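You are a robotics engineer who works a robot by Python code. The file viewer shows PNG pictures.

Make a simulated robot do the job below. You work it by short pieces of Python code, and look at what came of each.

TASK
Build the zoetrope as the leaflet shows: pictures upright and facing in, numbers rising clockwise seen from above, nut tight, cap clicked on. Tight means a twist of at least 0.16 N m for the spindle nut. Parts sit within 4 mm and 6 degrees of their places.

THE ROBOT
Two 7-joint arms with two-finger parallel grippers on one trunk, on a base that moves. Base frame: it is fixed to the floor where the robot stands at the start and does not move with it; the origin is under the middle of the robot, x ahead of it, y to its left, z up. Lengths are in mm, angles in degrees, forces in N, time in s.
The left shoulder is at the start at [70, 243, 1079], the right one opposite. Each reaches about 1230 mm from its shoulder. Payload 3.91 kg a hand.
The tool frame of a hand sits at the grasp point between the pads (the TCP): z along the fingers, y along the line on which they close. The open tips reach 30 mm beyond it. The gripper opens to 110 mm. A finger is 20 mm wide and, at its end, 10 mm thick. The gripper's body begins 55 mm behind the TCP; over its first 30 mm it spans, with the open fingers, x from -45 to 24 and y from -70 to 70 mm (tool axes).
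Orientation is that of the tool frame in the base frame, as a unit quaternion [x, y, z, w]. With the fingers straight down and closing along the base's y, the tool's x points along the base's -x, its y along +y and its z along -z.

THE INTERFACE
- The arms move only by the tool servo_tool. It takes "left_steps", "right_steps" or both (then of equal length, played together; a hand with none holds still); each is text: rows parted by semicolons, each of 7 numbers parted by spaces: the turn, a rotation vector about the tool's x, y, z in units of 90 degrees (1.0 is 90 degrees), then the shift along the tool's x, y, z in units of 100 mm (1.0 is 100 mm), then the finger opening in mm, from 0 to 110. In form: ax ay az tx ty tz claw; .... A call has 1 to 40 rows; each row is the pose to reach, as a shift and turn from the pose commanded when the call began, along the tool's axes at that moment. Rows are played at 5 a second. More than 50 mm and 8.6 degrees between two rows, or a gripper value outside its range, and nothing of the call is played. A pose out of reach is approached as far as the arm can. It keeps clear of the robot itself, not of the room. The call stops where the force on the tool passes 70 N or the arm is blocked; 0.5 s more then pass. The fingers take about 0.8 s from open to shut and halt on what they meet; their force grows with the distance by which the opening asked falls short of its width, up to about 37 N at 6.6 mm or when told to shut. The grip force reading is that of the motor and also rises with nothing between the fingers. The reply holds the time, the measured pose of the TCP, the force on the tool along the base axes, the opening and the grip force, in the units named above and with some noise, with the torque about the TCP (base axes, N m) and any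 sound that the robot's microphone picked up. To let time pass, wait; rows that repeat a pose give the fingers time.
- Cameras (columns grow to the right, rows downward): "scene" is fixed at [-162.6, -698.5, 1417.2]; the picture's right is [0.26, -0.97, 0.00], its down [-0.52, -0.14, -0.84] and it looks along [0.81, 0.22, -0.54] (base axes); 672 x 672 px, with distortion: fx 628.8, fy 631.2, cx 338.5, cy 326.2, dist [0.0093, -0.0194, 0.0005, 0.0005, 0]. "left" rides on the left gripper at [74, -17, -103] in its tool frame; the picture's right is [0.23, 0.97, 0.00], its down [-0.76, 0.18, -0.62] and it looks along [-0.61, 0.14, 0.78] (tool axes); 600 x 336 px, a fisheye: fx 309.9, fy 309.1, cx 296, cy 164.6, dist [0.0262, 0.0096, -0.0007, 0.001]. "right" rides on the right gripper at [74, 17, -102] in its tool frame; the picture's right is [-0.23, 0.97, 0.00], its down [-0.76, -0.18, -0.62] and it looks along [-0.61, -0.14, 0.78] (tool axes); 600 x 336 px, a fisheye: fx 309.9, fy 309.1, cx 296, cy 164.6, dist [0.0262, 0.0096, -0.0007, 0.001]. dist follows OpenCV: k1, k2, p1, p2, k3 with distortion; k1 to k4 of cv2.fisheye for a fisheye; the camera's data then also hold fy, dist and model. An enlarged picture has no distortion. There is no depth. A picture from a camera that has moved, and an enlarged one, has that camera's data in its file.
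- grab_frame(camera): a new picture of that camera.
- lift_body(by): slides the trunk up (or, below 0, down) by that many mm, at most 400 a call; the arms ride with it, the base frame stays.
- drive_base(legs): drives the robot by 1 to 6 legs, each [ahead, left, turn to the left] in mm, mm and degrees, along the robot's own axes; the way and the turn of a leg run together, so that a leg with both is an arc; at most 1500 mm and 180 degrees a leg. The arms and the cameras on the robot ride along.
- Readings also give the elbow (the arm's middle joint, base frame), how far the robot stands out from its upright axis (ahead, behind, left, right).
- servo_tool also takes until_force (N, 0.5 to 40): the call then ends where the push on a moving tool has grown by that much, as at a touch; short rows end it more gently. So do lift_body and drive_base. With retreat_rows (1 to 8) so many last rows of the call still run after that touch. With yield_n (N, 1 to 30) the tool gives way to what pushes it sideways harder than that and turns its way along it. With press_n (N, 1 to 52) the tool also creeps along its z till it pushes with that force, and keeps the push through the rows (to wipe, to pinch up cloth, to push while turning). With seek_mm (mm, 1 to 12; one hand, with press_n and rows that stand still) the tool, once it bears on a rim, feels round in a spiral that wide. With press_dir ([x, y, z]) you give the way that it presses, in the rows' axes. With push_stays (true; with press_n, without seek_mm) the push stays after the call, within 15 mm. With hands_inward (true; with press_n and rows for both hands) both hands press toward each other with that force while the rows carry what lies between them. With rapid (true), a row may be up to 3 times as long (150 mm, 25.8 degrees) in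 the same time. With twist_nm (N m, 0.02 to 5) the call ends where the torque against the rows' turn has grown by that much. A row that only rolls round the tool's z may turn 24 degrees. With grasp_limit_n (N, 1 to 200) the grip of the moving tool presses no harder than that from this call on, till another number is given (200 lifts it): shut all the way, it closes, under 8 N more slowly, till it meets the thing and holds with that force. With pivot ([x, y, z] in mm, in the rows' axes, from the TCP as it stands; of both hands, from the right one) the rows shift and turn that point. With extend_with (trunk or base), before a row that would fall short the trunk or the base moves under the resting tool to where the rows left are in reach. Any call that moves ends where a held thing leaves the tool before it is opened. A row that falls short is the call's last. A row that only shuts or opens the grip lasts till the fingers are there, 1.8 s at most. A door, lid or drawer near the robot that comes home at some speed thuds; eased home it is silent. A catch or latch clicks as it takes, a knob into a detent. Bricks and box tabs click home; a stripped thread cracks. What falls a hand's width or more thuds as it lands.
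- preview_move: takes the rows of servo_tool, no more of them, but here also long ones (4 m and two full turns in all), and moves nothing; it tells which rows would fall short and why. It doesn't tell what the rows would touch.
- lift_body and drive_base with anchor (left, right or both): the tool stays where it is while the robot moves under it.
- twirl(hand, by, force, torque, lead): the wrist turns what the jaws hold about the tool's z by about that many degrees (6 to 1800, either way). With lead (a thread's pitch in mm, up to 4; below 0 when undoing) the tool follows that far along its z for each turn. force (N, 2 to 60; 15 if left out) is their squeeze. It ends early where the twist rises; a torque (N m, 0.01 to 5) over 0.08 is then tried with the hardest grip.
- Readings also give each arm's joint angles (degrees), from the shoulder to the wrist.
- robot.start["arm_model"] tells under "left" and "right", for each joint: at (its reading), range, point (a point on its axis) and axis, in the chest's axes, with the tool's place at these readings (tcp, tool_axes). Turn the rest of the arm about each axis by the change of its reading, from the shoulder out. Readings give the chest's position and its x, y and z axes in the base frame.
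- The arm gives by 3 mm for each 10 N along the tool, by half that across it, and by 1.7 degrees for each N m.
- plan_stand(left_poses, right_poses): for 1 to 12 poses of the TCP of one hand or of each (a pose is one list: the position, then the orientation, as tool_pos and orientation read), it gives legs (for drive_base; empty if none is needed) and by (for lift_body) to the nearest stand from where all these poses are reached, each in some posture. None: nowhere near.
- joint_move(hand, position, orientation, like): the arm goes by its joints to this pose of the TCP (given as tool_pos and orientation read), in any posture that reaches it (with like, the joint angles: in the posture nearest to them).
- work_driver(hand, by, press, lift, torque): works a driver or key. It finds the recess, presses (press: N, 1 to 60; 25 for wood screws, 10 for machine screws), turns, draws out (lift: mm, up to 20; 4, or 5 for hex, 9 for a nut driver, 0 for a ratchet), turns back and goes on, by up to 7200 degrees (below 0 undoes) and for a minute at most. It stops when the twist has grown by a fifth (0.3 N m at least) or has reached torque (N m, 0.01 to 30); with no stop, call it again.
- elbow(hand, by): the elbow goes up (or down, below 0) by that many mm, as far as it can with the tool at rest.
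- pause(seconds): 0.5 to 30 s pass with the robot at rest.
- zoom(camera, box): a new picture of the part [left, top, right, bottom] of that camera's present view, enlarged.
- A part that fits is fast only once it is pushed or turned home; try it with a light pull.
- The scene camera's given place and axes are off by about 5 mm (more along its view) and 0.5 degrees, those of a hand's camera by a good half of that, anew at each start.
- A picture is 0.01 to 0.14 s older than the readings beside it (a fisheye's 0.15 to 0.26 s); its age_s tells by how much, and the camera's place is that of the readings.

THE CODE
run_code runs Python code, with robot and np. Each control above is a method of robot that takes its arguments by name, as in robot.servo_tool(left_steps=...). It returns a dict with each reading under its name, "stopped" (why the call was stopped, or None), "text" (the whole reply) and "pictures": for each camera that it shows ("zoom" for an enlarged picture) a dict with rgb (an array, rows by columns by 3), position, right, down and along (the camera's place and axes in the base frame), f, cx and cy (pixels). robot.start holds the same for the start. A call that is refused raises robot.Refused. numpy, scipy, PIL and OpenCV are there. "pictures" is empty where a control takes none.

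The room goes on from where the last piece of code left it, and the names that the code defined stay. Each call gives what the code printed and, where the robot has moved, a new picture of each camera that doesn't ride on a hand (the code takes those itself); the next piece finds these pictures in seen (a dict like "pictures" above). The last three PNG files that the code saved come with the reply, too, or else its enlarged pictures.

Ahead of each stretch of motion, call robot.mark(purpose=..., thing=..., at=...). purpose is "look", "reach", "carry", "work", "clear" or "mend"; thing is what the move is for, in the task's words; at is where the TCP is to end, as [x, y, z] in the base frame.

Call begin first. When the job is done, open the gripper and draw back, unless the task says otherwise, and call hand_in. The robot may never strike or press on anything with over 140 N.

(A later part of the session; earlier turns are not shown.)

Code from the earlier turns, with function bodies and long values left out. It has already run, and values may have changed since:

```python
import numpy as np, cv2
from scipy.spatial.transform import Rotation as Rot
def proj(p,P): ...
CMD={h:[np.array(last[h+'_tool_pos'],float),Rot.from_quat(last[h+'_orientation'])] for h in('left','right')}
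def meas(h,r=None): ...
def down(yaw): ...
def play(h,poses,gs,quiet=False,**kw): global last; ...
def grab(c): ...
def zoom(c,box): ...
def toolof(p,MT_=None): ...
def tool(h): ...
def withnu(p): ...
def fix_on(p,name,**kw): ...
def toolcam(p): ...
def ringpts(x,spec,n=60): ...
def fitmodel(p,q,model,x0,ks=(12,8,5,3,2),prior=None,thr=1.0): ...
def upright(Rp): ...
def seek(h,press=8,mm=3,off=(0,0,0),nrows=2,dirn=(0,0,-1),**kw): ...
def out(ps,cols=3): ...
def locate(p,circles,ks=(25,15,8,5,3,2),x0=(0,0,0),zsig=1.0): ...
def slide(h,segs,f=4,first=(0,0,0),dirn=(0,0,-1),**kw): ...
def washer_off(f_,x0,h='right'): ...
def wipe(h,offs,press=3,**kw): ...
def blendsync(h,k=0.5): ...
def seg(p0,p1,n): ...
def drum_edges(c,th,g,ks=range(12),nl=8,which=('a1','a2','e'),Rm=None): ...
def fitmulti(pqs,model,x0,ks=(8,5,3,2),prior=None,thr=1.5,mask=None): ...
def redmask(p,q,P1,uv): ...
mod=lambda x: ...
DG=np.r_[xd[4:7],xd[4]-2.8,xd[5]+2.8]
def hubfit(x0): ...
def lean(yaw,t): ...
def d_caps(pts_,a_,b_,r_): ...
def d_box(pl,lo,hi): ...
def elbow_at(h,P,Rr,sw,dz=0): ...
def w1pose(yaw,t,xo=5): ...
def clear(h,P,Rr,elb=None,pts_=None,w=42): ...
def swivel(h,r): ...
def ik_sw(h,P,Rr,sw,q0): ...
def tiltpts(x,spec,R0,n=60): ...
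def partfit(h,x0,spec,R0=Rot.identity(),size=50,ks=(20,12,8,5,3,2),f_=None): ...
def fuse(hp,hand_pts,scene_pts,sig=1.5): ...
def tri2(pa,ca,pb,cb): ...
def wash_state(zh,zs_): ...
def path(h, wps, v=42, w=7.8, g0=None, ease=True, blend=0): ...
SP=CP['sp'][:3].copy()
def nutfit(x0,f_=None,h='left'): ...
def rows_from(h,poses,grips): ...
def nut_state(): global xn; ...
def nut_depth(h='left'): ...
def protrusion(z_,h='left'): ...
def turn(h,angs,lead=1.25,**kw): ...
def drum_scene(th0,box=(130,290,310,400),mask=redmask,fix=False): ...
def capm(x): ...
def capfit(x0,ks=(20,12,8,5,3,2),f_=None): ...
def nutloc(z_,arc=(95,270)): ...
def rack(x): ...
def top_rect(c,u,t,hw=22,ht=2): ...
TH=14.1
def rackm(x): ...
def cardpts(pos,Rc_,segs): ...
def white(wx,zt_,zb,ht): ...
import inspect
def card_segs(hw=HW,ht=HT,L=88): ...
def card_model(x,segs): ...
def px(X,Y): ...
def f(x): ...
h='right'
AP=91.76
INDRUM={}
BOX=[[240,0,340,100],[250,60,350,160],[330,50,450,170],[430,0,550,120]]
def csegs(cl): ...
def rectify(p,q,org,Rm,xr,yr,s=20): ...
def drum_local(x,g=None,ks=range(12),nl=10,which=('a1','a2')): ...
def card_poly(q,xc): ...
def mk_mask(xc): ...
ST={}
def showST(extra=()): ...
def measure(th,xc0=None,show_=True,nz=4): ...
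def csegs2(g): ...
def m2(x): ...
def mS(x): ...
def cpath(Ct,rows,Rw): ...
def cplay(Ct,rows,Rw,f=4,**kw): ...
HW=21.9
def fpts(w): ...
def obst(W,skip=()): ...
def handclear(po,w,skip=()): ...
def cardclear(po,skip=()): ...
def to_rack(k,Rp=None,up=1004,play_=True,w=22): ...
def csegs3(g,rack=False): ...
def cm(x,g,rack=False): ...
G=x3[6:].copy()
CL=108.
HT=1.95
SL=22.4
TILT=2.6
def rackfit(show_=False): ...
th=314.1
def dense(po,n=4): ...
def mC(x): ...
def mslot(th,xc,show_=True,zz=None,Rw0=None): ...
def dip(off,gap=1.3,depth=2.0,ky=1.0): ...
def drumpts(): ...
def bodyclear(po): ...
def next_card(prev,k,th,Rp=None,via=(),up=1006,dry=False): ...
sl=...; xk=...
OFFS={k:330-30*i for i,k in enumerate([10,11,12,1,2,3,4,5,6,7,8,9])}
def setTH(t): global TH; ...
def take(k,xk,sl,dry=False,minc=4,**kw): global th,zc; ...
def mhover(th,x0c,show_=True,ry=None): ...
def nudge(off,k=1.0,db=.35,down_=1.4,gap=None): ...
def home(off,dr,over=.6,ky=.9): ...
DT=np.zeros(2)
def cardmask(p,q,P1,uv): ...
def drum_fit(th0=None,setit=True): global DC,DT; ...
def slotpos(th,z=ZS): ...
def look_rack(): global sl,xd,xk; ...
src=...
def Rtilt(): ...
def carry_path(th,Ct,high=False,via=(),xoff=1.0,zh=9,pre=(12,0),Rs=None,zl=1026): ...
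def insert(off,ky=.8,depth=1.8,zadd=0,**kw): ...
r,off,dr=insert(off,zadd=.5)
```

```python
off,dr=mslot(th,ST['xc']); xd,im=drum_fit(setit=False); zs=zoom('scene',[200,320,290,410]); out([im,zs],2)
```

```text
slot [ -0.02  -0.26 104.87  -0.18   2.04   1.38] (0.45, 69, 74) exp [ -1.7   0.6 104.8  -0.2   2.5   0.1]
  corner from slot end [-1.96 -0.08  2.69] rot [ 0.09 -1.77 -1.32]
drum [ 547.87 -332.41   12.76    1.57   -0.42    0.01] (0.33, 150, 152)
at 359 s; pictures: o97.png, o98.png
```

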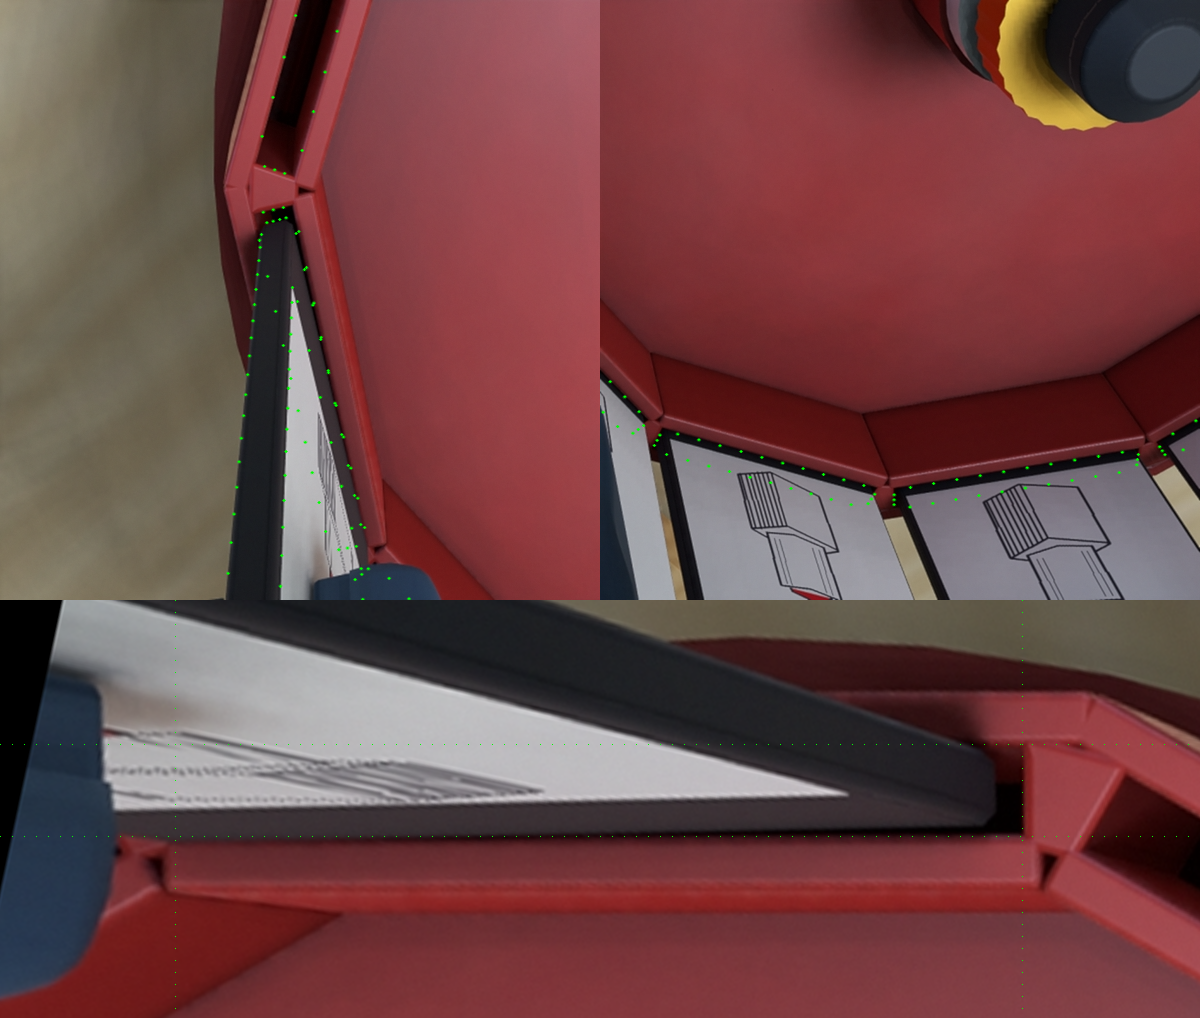

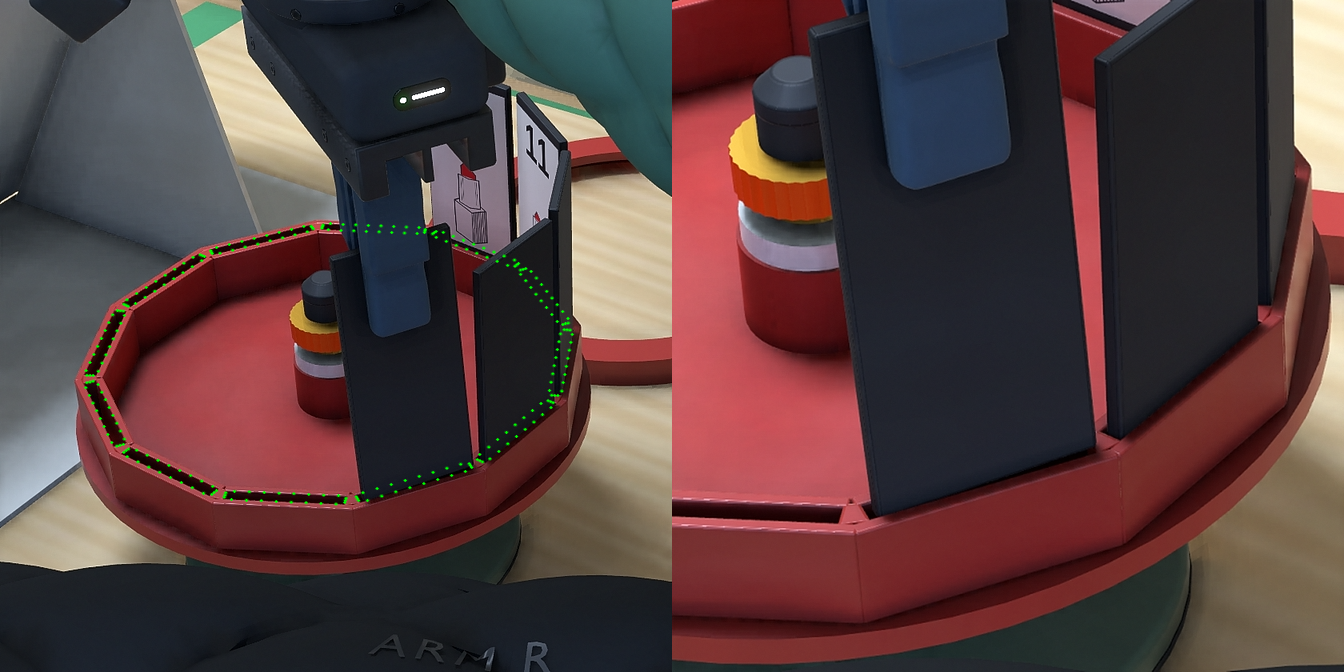

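```python
def cpath(Ct,rows,Rw):
    P,Rr=CMD[h]; C0=P+Rr.apply(Ct); o=[]
    for row in rows:
        dx,dy,dz,t=row[:4]; yw=row[4] if len(row)>4 else 0
        R2=Rr*Rot.from_euler('y',-t,degrees=True)*Rot.from_euler('z',yw,degrees=True); o.append((C0+Rw.apply([dx,dy,dz])-R2.apply(Ct),R2))
    return o
robot.mark(purpose='mend',thing='card 2',at=slotpos(th,848+CL).tolist())
rows=[(0,0,-.2,1.4,.6),(0,0,-.4,2.8,1.3),(1.2,0,-.4,2.8,1.5),(2.3,0,-.2,2.8,1.5)]
r=cplay(ST['Ct'],rows,ST['Rw'],f=None); xd,im=drum_fit(); th=TH+OFFS[2]; off,dr=mslot(th,ST['xc']); zs=zoom('scene',[200,320,290,410]); out([im,zs],2)
```

```text
went -1.8 of -1.0 right t 359.5 pos [ 472.03 -388.36  974.21] err [-0.28 -0.12 -1.31] roterr [0.32 0.29 0.09] F [-0.2, -0.1, -0.5]  T [0.0, -0.05, -0.03] w 3.3 gf 36.9 stop  
drum [ 548.01 -332.32   12.01    1.13    0.25    0.  ] (0.32, 150, 150)
slot [ -3.78   2.19 110.82  -0.37   5.01   0.09] (0.49, 85, 105) exp [ -2.7   0.6 105.3   0.3   4.6   0.6]
  corner from slot end [ 2.14 -2.06 -1.86] rot [ 0.26 -4.75 -0.05]
at 360 s; pictures: scene, o99.png, o100.png
```

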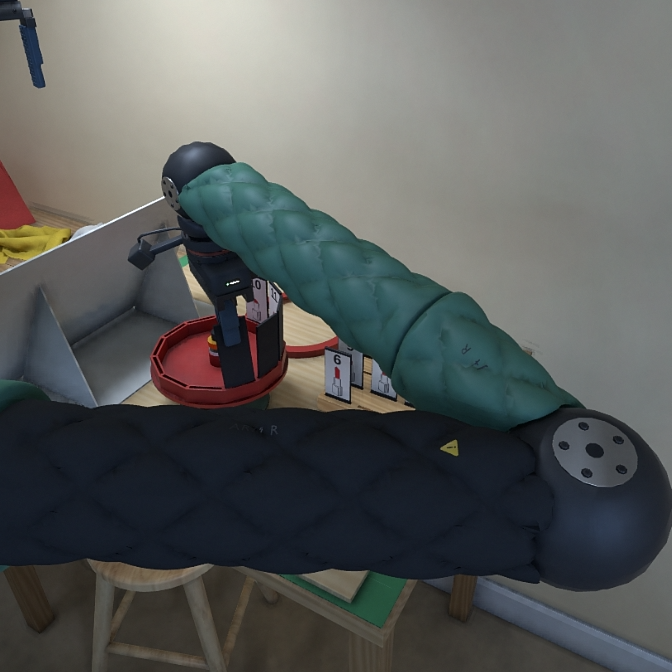

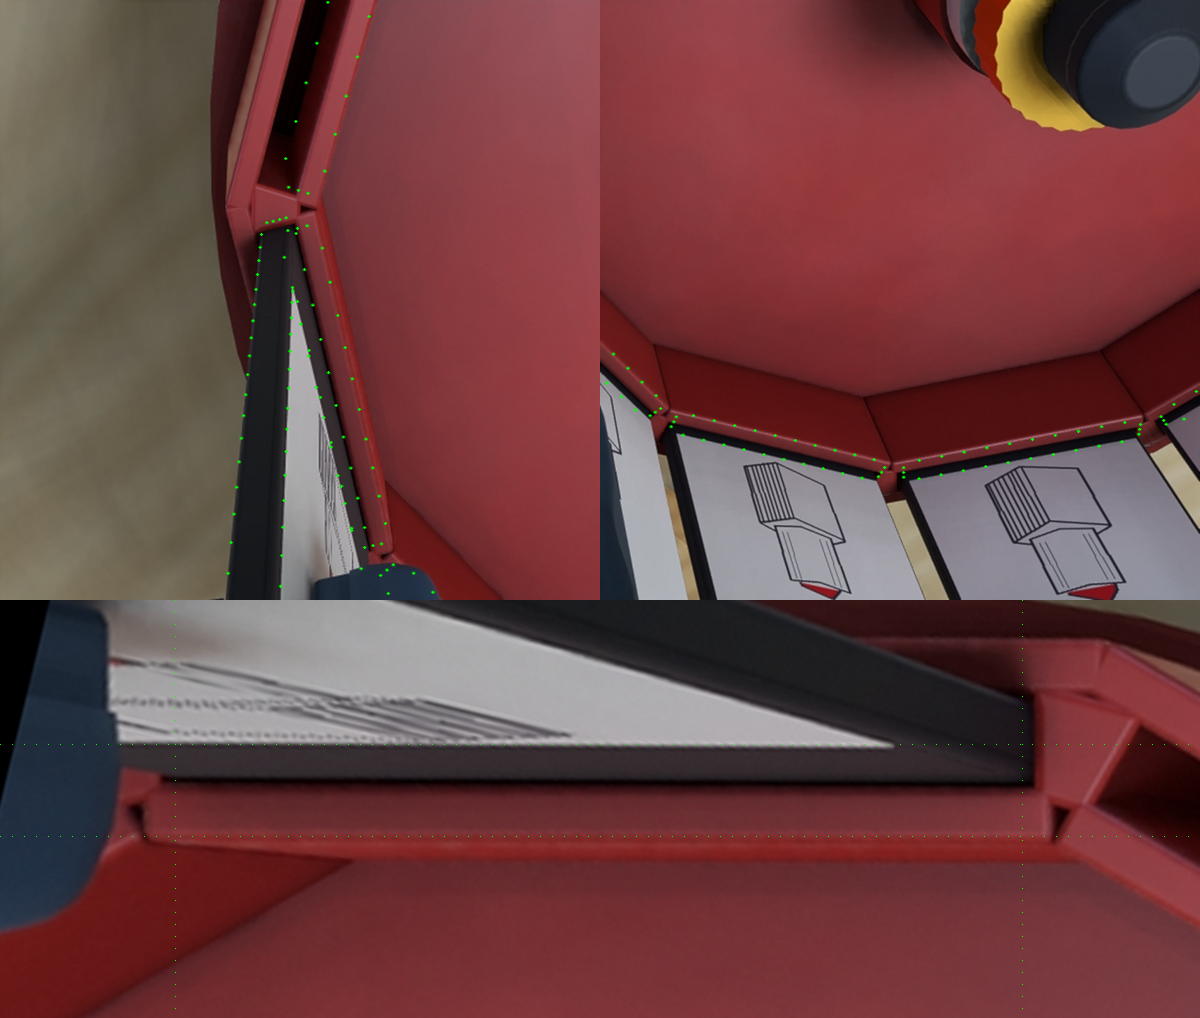

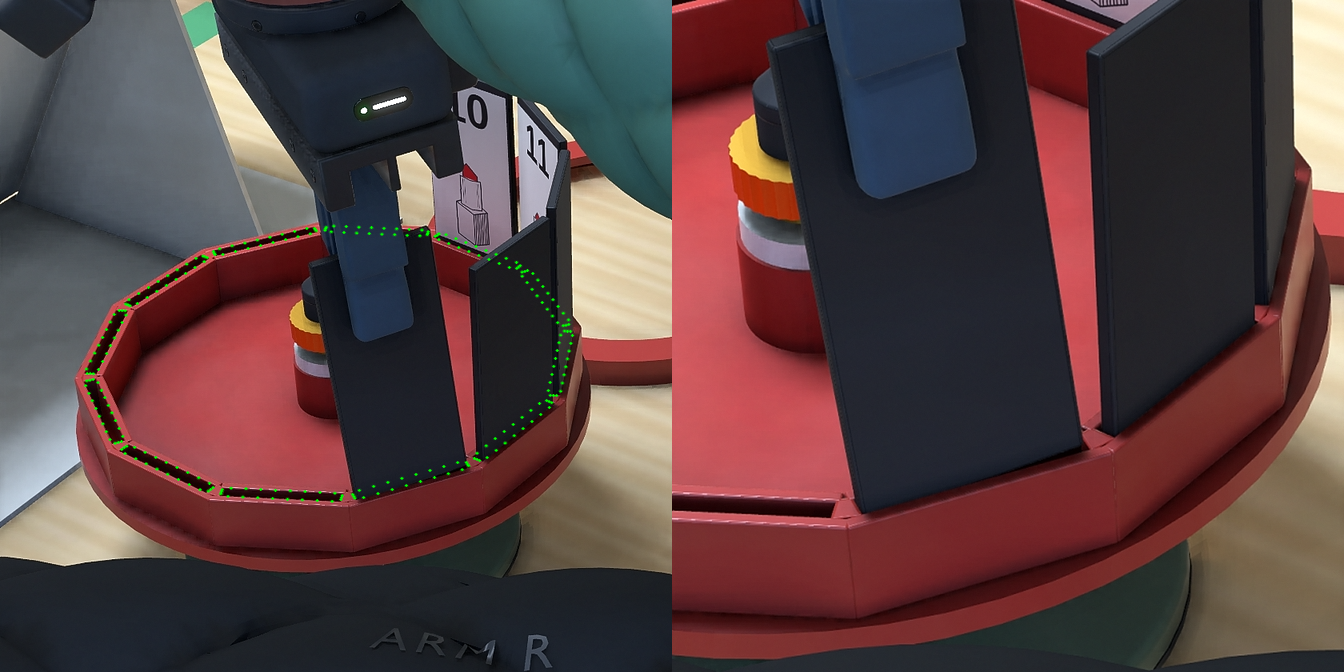

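```python
robot.mark(purpose='carry',thing='card 2',at=slotpos(th,848+CL).tolist())
ST['Rw']=Rtilt()*down(th+90)
r=home(np.array([.3,0,2.6]),np.array([0,-4.5,0]),over=.3)
z1=zoom(h,BOX[0]); zs=zoom('scene',[200,320,290,410]); out([z1,zs],2)
```

```text
went 22.0 of 24.9 right t 362.9 pos [ 478.2  -392.34  953.62] err [-0.13  2.14  0.11] roterr [ 0.23  0.03 -0.04] F [0.2, -0.5, 1.0]  T [0.0, -0.06, 0.0] w 3.3 gf 37.5 stop stopped in row 14 (right hand): the forc 
depth 24.6
at 363 s; pictures: scene, o101.png
```

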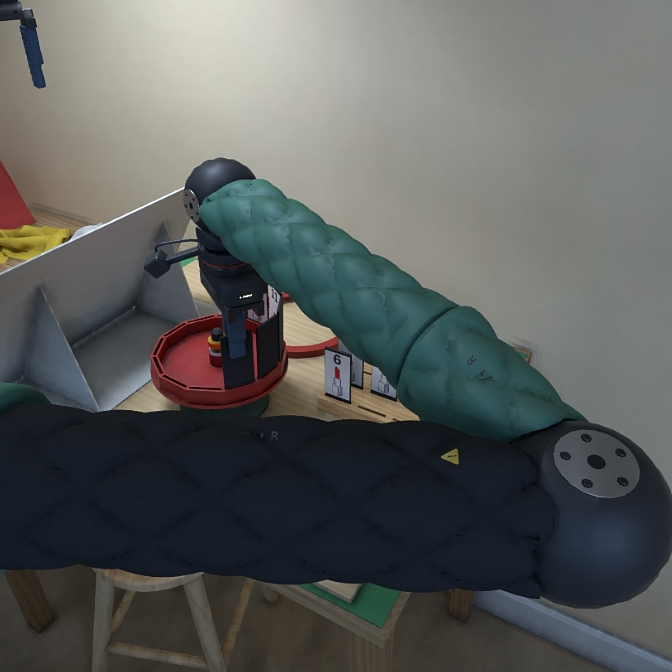

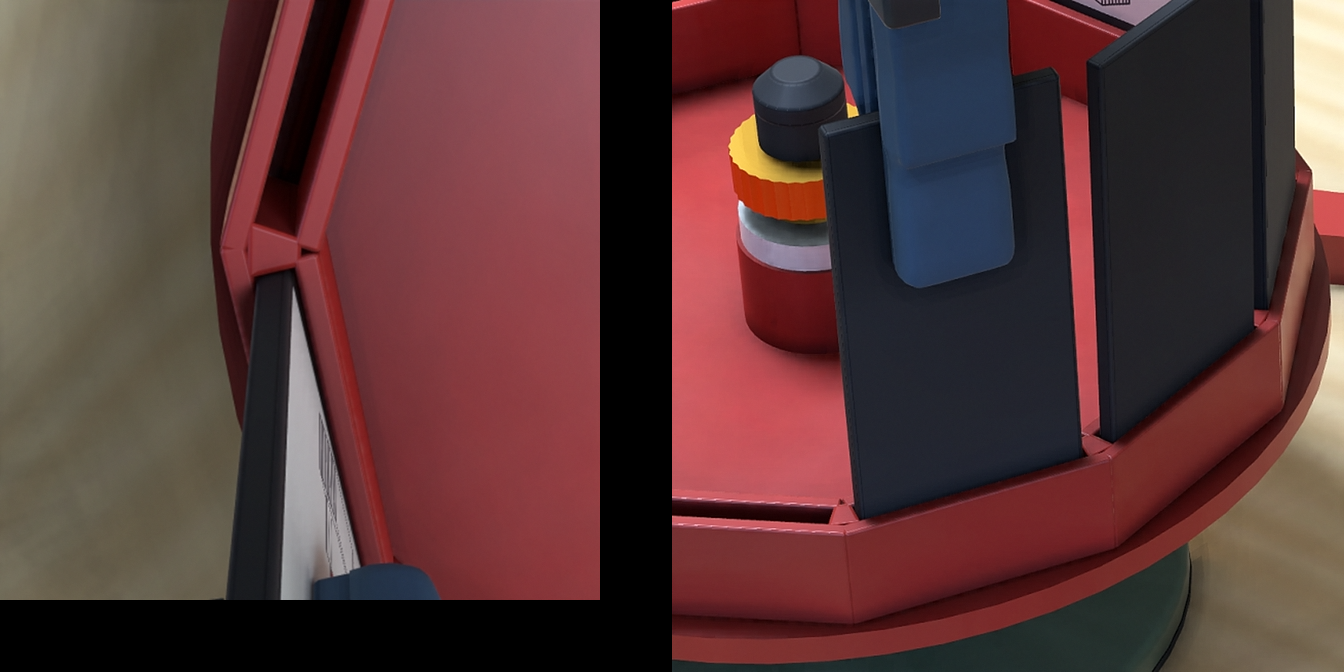

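```python
xd,im=drum_fit(); th=TH+OFFS[2]
Rw=Rtilt()*down(th+90); true=slotpos(th,848+CL)-Rw.apply([ST['xc'][0],0,ST['xc'][2]])
print('th',th,'geometry',true,'CMD',CMD[h][0],'cam',tool(h)[0],'reading',meas(h)[0],'rot',(CMD[h][1]*Rw.inv()).as_rotvec(degrees=True))
def swing_path(ang,w=7.,lift=1.0,fix=(0,0,0)):
    P0,R0=CMD[h]; N=int(np.ceil(abs(ang)/w+1.5)); t=np.linspace(0,1,N+1)[1:]; a=1.5/N
    s=np.where(t<a,t*t/(2*a),np.where(t>1-a,1-a-(1-t)**2/(2*a),t-a/2))/(1-a); c=np.r_[SP[:2],0]; o=[]
    for s_ in s:
        Rz=Rot.from_euler('z',ang*s_,degrees=True); o.append((c+Rz.apply(P0+np.array(fix)*min(1,s_*2.5)-c)+[0,0,lift*min(1,s_*8)],Rz*R0))
    return o
po=swing_path(120); print(len(po),bodyclear(po),robot.preview_move(right_steps=rows_from(h,po,[0]*len(po)))['text'][:300])
```

```text
drum [ 547.76 -332.45   11.71    1.55   -0.33    0.01] (0.32, 151, 151)
th 221.70856980503478 geometry [ 477.51 -394.34  952.89] CMD [ 478.33 -394.48  953.52] cam [ 478.2  -392.34  953.62] reading [ 478.5 -394.9  951.8] rot [-0.65  0.05  0.76]
19 [55, 55, 56, 56, 56, 56, 55, 55, 55, 55, 54, 54, 54, 54, 54, 54, 54, 54, 54] every row is in reach
at 363 s; pictures: scene, 783_zoom.png
```

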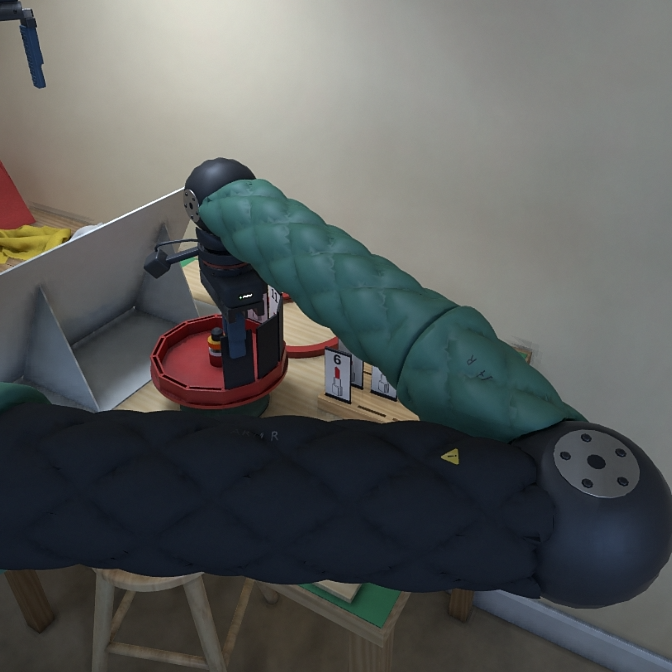

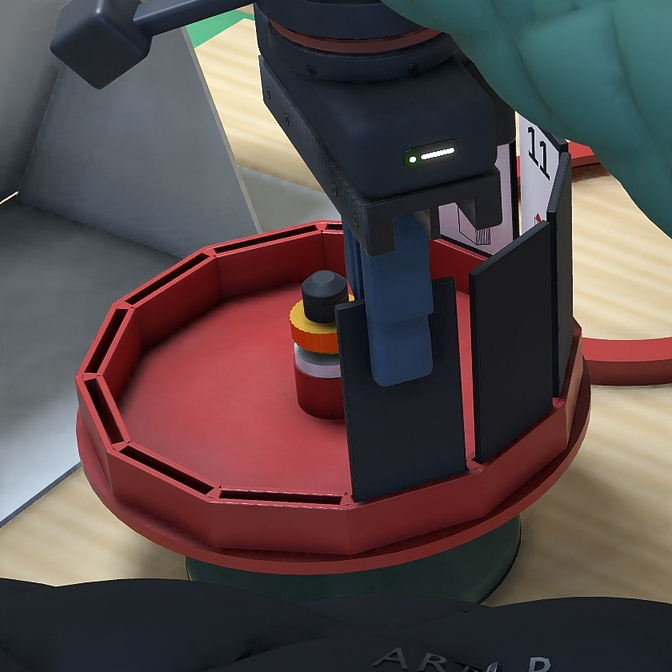

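```python
def swing(ang,fix=(0,0,0),w=7.):
    global DT,th
    po=swing_path(ang,w=w,fix=fix,lift=.6); robot.mark(purpose='work',thing='drum',at=po[-1][0].tolist())
    r=play(h,po,[0]*len(po)); DT=Rot.from_euler('z',ang,degrees=True).apply([*DT,0])[:2]; setTH(TH+ang); th+=ang; return r
r=swing(120,fix=(-.5,0,0))
z1=zoom(h,BOX[0]); f1=grab(h); out([z1,f1],2)
```

```text
right t 367.2 pos [ 635.72 -362.07  955.08] err [-1.36 -0.5   0.97] roterr [ 0.04 -0.22  0.07] F [1.0, 0.1, 0.3]  T [-0.04, -0.06, -0.02] w 3.3 gf 37.0 stop None
at 367 s; pictures: scene, o102.png
```

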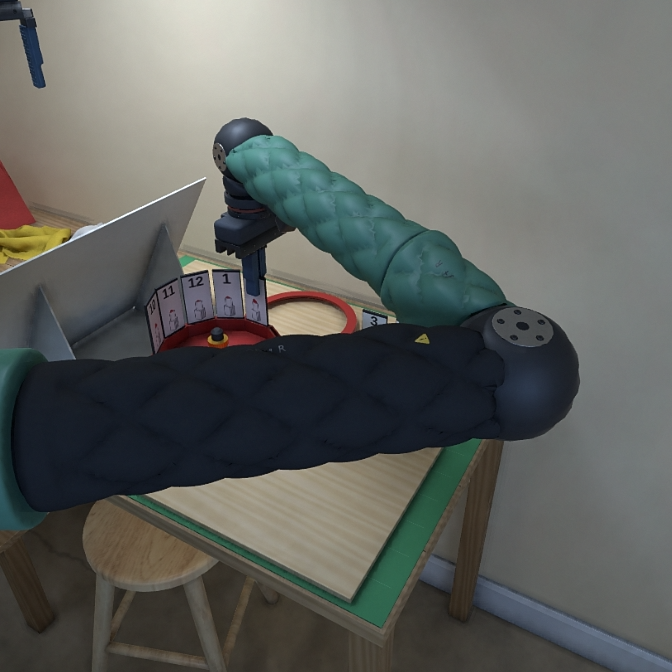

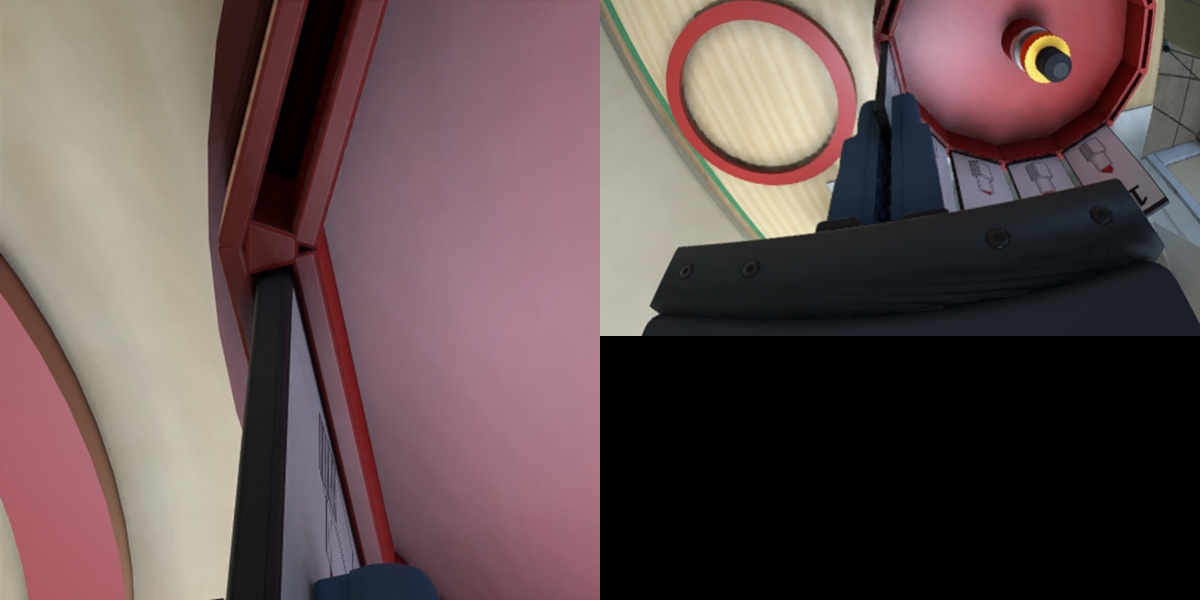

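```python
r=next_card(2,3,th)
if r: look_rack()
```

```text
12 rows; fingers [8, 8, 8, 13, 10, 41, 44, 30, 14, 7, 7, 7] body [61, 80, 98, 98, 86, 79, 89, 105, 104, 101, 101, 101]
every row is in reach
right t 370.6 pos [ 685.67 -542.21  884.53] err [ 0.38  0.96 -1.75] roterr [ 0.31  0.13 -0.07] F [-0.6, -0.3, 0.3]  T [0.02, 0.02, 0.01] w 22.1 gf 0.1 stop None 
[82.6, 76.6, -81.7, 107.2, 88.6, -91.3, -44.8] [229.6, -758.7, 1064.9]
rack card [-0.53  0.3  -1.98  0.11  0.1  -0.19] (0.29, 80, 85) z0 -1.0 at slot [-0.36  0.11 96.01]
drum [ 548.17 -331.86  132.37   -0.79    1.14    0.03] (0.26, 133, 133)
at 371 s; pictures: scene, o103.png
```

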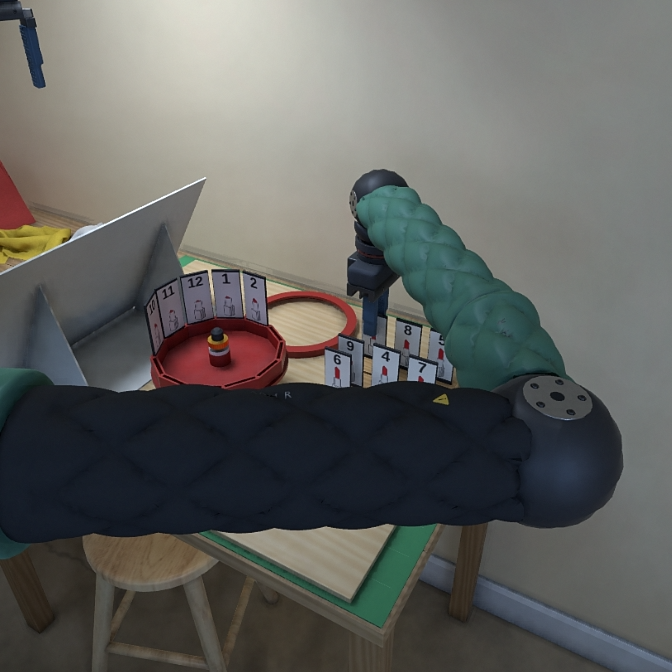

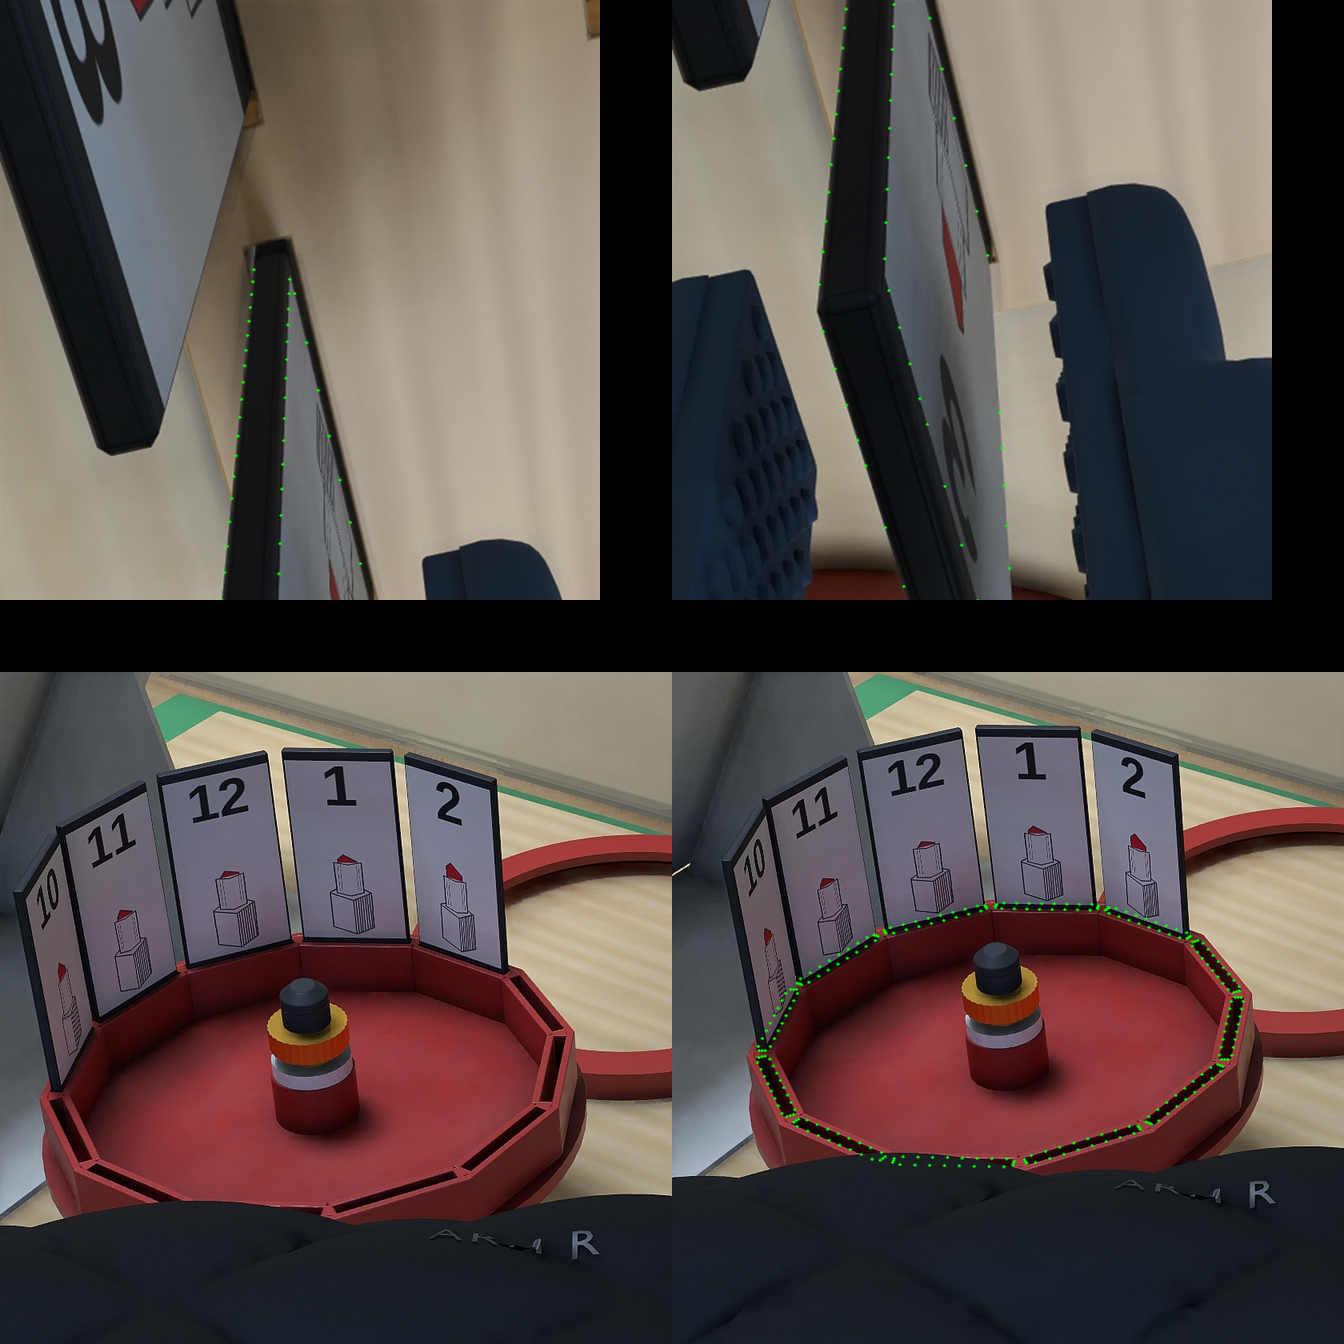

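```python
def firm(v,n=16): return np.repeat(np.atleast_1d(v)/np.sqrt(n),n)
def slot_model(th):
    occ={int(round((t_-th)/30))%12:k for k,t_ in INDRUM.items()}; A=[];B=[];tag=[]
    # in the slot frame z is down, so index j runs clockwise seen from above
    for j in range(12):
        kk=(-j)%12; wh=('a1',) if kk in occ else ('a1','a2','e')
        a,b=drum_edges([0,0,0],-90,DG,ks=[j],nl=10,which=wh); A.append(a);B.append(b);tag+=[occ.get(kk,0)]*len(a)
    return np.vstack(A)+[0,AP,0],np.vstack(B)+[0,AP,0],np.array(tag)
def mslot(th,xc,show_=True,zz=None):
    zz=zz or [zoom(h,b) for b in BOX]; qq=[toolcam(z_) for z_ in zz]
    P,Rr=toolof(zz[0]); x0=np.r_[Rr.inv().apply(slotpos(th)-P),(Rr.inv()*Rtilt()*down(th+90)).as_euler('xyz',degrees=True)]; best=[]
    A,B,tag=slot_model(th)
    def mod(x):
        Rm=Rot.from_euler('xyz',x[3:6],degrees=True); return x[:3]+Rm.apply(A),x[:3]+Rm.apply(B)
    def mask(p,q,P1,uv):
        ok=mk_mask(xc)(p,q,P1,uv)
        for k,t_ in INDRUM.items():
            C=np.array([(sx*(HW+.5),sy*(HT+(2.5 if z==0 else .5)),z) for sx in(-1,1) for sy in(-1,1) for z in(0,CL-22)])
            W=Rr.inv().apply(slotpos(t_,848+CL)+down(t_+90).apply(C)-P)
            if ((W-q['position'])@q['along']).min()<15: continue
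            poly=cv2.convexHull(proj(q,W).astype(np.float32)); vis=np.array([cv2.pointPolygonTest(poly,(float(u),float(v)),True)<-3 for u,v in uv])
            inside=(Rr.apply(q['position'])+P-slotpos(t_))@down(t_+90).apply([0,1,0])>12
            ok&=vis|((tag==k)&inside)
        return ok
    for d in([0,0,0],[0,1.,0],[0,-1.,0],[1.5,0,0],[-1.5,0,0]):
        xs,qs=fitmulti(list(zip(zz,qq)),mod,x0+np.r_[d,0,0,0],ks=(10,7,5,4,3),thr=1.2,mask=mask,prior=lambda y:np.r_[firm((y[3:5]-x0[3:5])/.5),firm((y[2]-x0[2])/1.2)]); best.append((qs[1]-60*qs[0]-2*np.sum((xs[:3]-x0[:3])**2),xs,qs))
    best.sort(key=lambda b:-b[0]); _,xs,qs=best[0]
    Rc=Rot.from_euler('xyz',xc[3:6],degrees=True); Rm=Rot.from_euler('xyz',xs[3:],degrees=True)
    Ct=xc[:3]+Rc.apply([HW,0,CL]); off=Rm.inv().apply(Ct-xs[:3])-[SL,0,0]; dr=(Rm.inv()*Rc).as_rotvec(degrees=True)
    print('slot',xs.round(2),qs,'exp',x0.round(1)); print('  corner from slot end',off.round(2),'rot',dr.round(2))
    ST.update(xc=xc[:6],xs=xs,off=off,dr=dr,zz=zz,qq=qq,Rw=Rr*Rm,tool=(P,Rr),Ct=Ct,M=mod(xs)[0])
    if show_: showST()
    return off,dr
exec(inspect.getsource(showST).replace("M=drum_local(xs,which=('a1','a2','e'))[0]","M=ST['M']"))
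def mhover(th,x0c,show_=True,ry=None):
    ry=xk[4] if ry is None else ry
    zz=[zoom(h,b) for b in BOX]; qq=[toolcam(z_) for z_ in zz]; best=[]
    def cm1(x):
        A,B=cm(x,G); return A[:-4],B[:-4]
    for dx in(-1,0,1):
        xc,qc=fitmulti(list(zip(zz[:2],qq[:2])),cm1,[x0c[0]+dx-1.7*ry,0,x0c[1],0,ry,0],ks=(10,8,5,3,2),thr=.6,prior=lambda y:np.r_[y[1]/.5,y[3]/.5,y[5]/.3,firm((y[2]-x0c[1])/.6),firm((y[4]-ry)/.2)]); best.append((qc[1]-20*qc[0],xc,qc))
    best.sort(key=lambda b:-b[0]); _,xc,qc=best[0]; print('card',xc.round(2),qc)
    return mslot(th,xc,show_=show_,zz=zz)
TILT=4.4
r=take(3,xk,sl,pre=(10,-4),xoff=.3)
if r: off,dr=mhover(th,ST['x0c'])
```

```text
14 rows; card clearance [14, 14, 14, 14, 14, 16, 35, 37, 36, 26, 15, 11, 8, 6]
fingers [26, 26, 27, 48, 78, 106, 117, 99, 72, 54, 44, 33, 24, 22] body [103, 103, 105, 117, 136, 151, 145, 133, 129, 128, 119, 105, 93, 89]
every row is in reach
right t 371.1 pos [ 685.49 -542.41  884.57] err [ 0.2   0.76 -1.71] roterr [ 0.36  0.17 -0.07] F [0.1, -0.3, -0.3] [-0.42, -0.38, 0.39] T [0.01, -0.04, 0.02] w 3.2 gf 37.0 stop None 
right t 374.3 pos [ 607.36 -403.63  985.84] err [ 1.6   0.41 -0.9 ] roterr [ 0.38 -0.04  0.03] F [1.0, 0.1, -0.5]  T [0.03, 0.01, 0.0] w 3.2 gf 36.7 stop None 
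[89.6, 75.1, -77.4, 123.7, 96.5, -96.8, 6.7] [243.8, -756.5, 1088.7]
card [-0.4  -0.09 -1.9  -0.09  0.17 -0.01] (0.36, 76, 84)
slot [  0.7   -0.6  116.98   0.53   4.76   0.17] (0.33, 97, 101) exp [  2.1   0.3 116.    0.3   4.7   0. ]
  corner from slot end [-0.43  0.52 -9.16] rot [-0.61 -4.59 -0.17]
at 374 s; pictures: scene, o104.png
```

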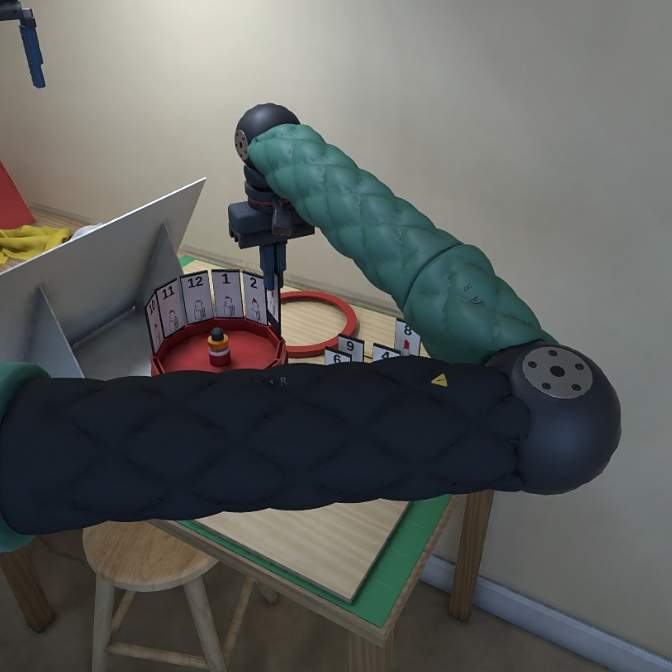

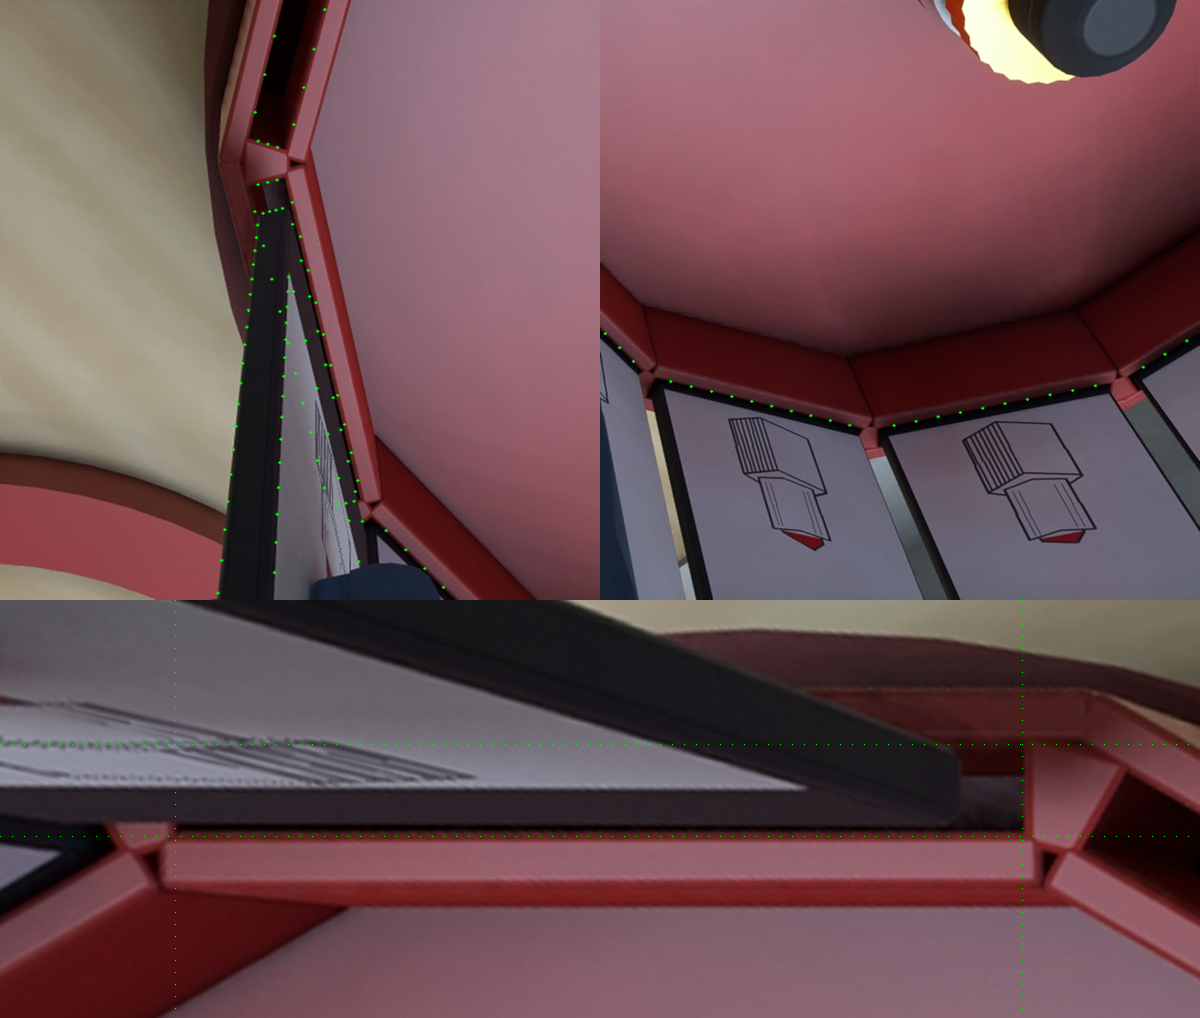

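```python
def home(off,dr,over=.6,ky=.9):
    gap=-off[0]; t=dr[1]; d0=off[2]; a=gap+over; b=gap-.2; dy=-off[1]*ky; yw=np.degrees(over/AP)*.5-dr[2]*.7
    win=-np.radians(t)*2*HW; ds=min(1.9,win*.6); rows=[]; z_=0
    if d0<ds-.5:
        z_=ds-d0; rows+=[(0,dy,z_*.35,0),(0,dy,z_,0)]
    elif d0>win-.6: z_=win-.9-d0
    rows+=[(a*.55,dy*(1 if rows else .5),z_,0,yw*.5),(a,dy,z_+.2,0,yw)]; z_+=.2
    while d0+z_<win+1.2: z_+=1.2; rows.append((a,dy,z_,0,yw))
    for dd,k in((7.5,.25),(10.5,.55),(14,.85),(17.5,1)):
        rows.append((a+(b-a)*min(1,k*1.3),dy,dd-d0,t*k,yw))
    rows+=[(b,dy,dd-d0,t,yw) for dd in np.arange(19.6,28,1.3)]
    r=cplay(ST['Ct'],rows,ST['Rw'],f=4); print('depth %.1f'%(d0+r['went'])); r['depth']=d0+r['went']; return r
def insert(off,ky=1.,depth=1.8,zadd=0,gap=1.1):
    r=dip(off+[0,0,zadd],depth=depth,ky=ky,gap=gap); off,dr=mslot(th,ST['xc'])
    if abs(off[1])<.85 and -3<off[0]<-.1 and -1<off[2]<4:
        r=home(off,dr,ky=1.0 if off[2]<1.5 else .7); z1=zoom(h,BOX[0]); out([z1],1)
    else: print('held at the mouth')
    return r,off,dr
r,off,dr=insert(off+[0,.15,0],depth=2.0)
```

```text
went 11.3 of 11.2 right t 375.8 pos [ 605.48 -404.13  975.6 ] err [-1.04  0.16  0.04] roterr [ 0.05 -0.13  0.08] F [0.0, -1.9, 1.0]  T [-0.17, -0.02, 0.0] w 3.2 gf 37.3 stop  
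slot [ -0.29  -0.53 106.87  -0.22   4.45   0.21] (0.35, 90, 94) exp [ -0.5  -0.  105.9  -0.    4.5   0.1]
  corner from slot end [-0.28  0.52  0.88] rot [ 0.14 -4.27 -0.23]
went 23.4 of 28.0 right t 379.6 pos [ 611.74 -399.79  952.4 ] err [-0.54 -0.09  0.23] roterr [ 0.28 -0.09  0.16] F [1.0, -0.4, 0.4]  T [0.0, -0.05, -0.02] w 3.2 gf 37.3 stop stopped in row 16 (right hand): the forc 
depth 24.3
at 380 s; pictures: scene, o105.png, o106.png
```

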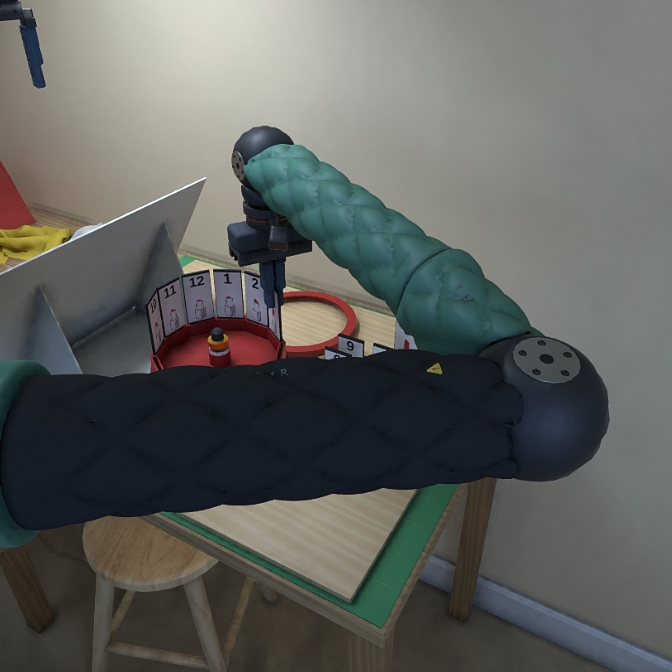

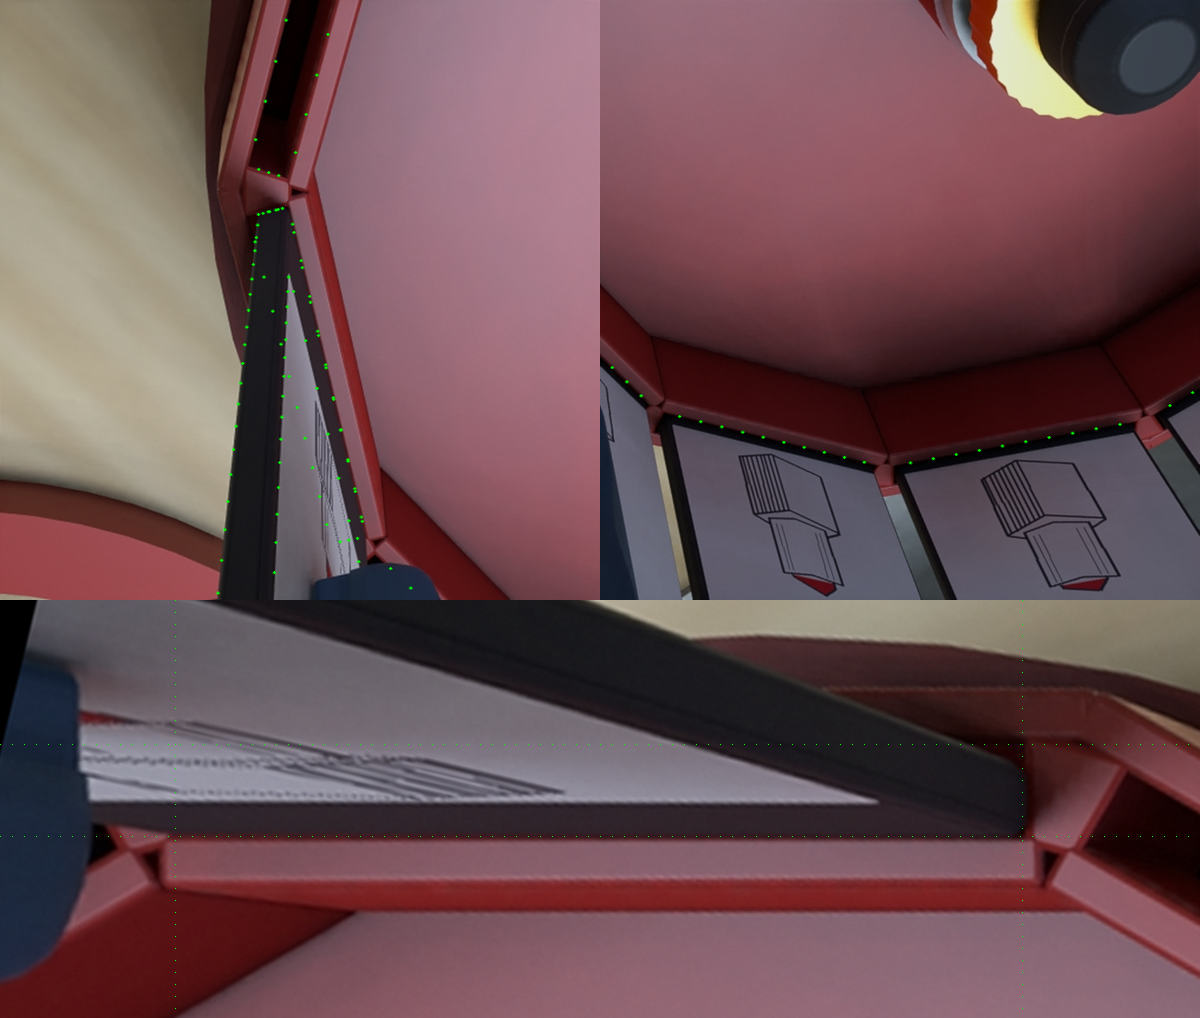

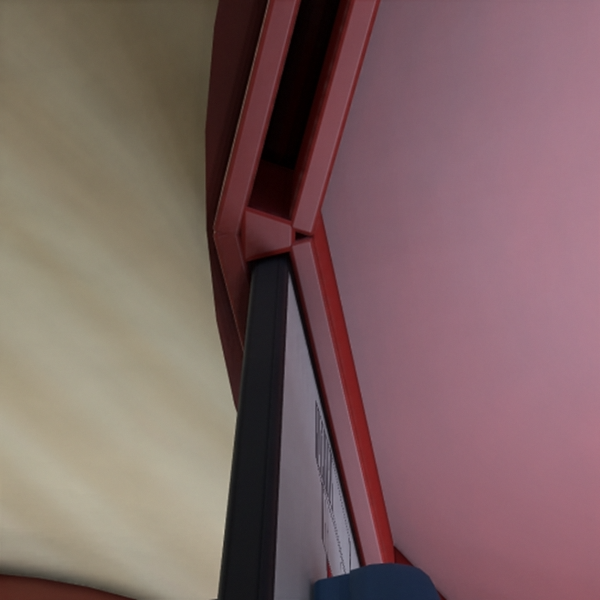

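```python
r=next_card(3,4,th)
if r: look_rack()
```

```text
12 rows; fingers [7, 7, 6, 11, 9, 38, 44, 31, 14, 7, 7, 7] body [58, 76, 95, 96, 84, 78, 95, 118, 119, 116, 116, 116]
every row is in reach
right t 383.1 pos [ 592.14 -578.28  884.74] err [-1.18  0.58 -1.54] roterr [ 0.15 -0.04  0.13] F [0.2, -0.2, 0.0]  T [0.0, 0.01, 0.03] w 22.2 gf 0.1 stop None 
[79.8, 87.3, -79.4, 116.0, 89.6, -90.3, -46.7] [132.3, -781.1, 1078.0]
rack card [-0.24 -3.01  1.84 -1.72  0.01  0.03] (0.28, 89, 89) z0 -0.8 at slot [-0.21 -0.07 99.8 ]
drum [ 548.13 -331.88  132.15   -0.26    1.26    0.02] (0.29, 131, 131)
at 383 s; pictures: scene, o107.png
```

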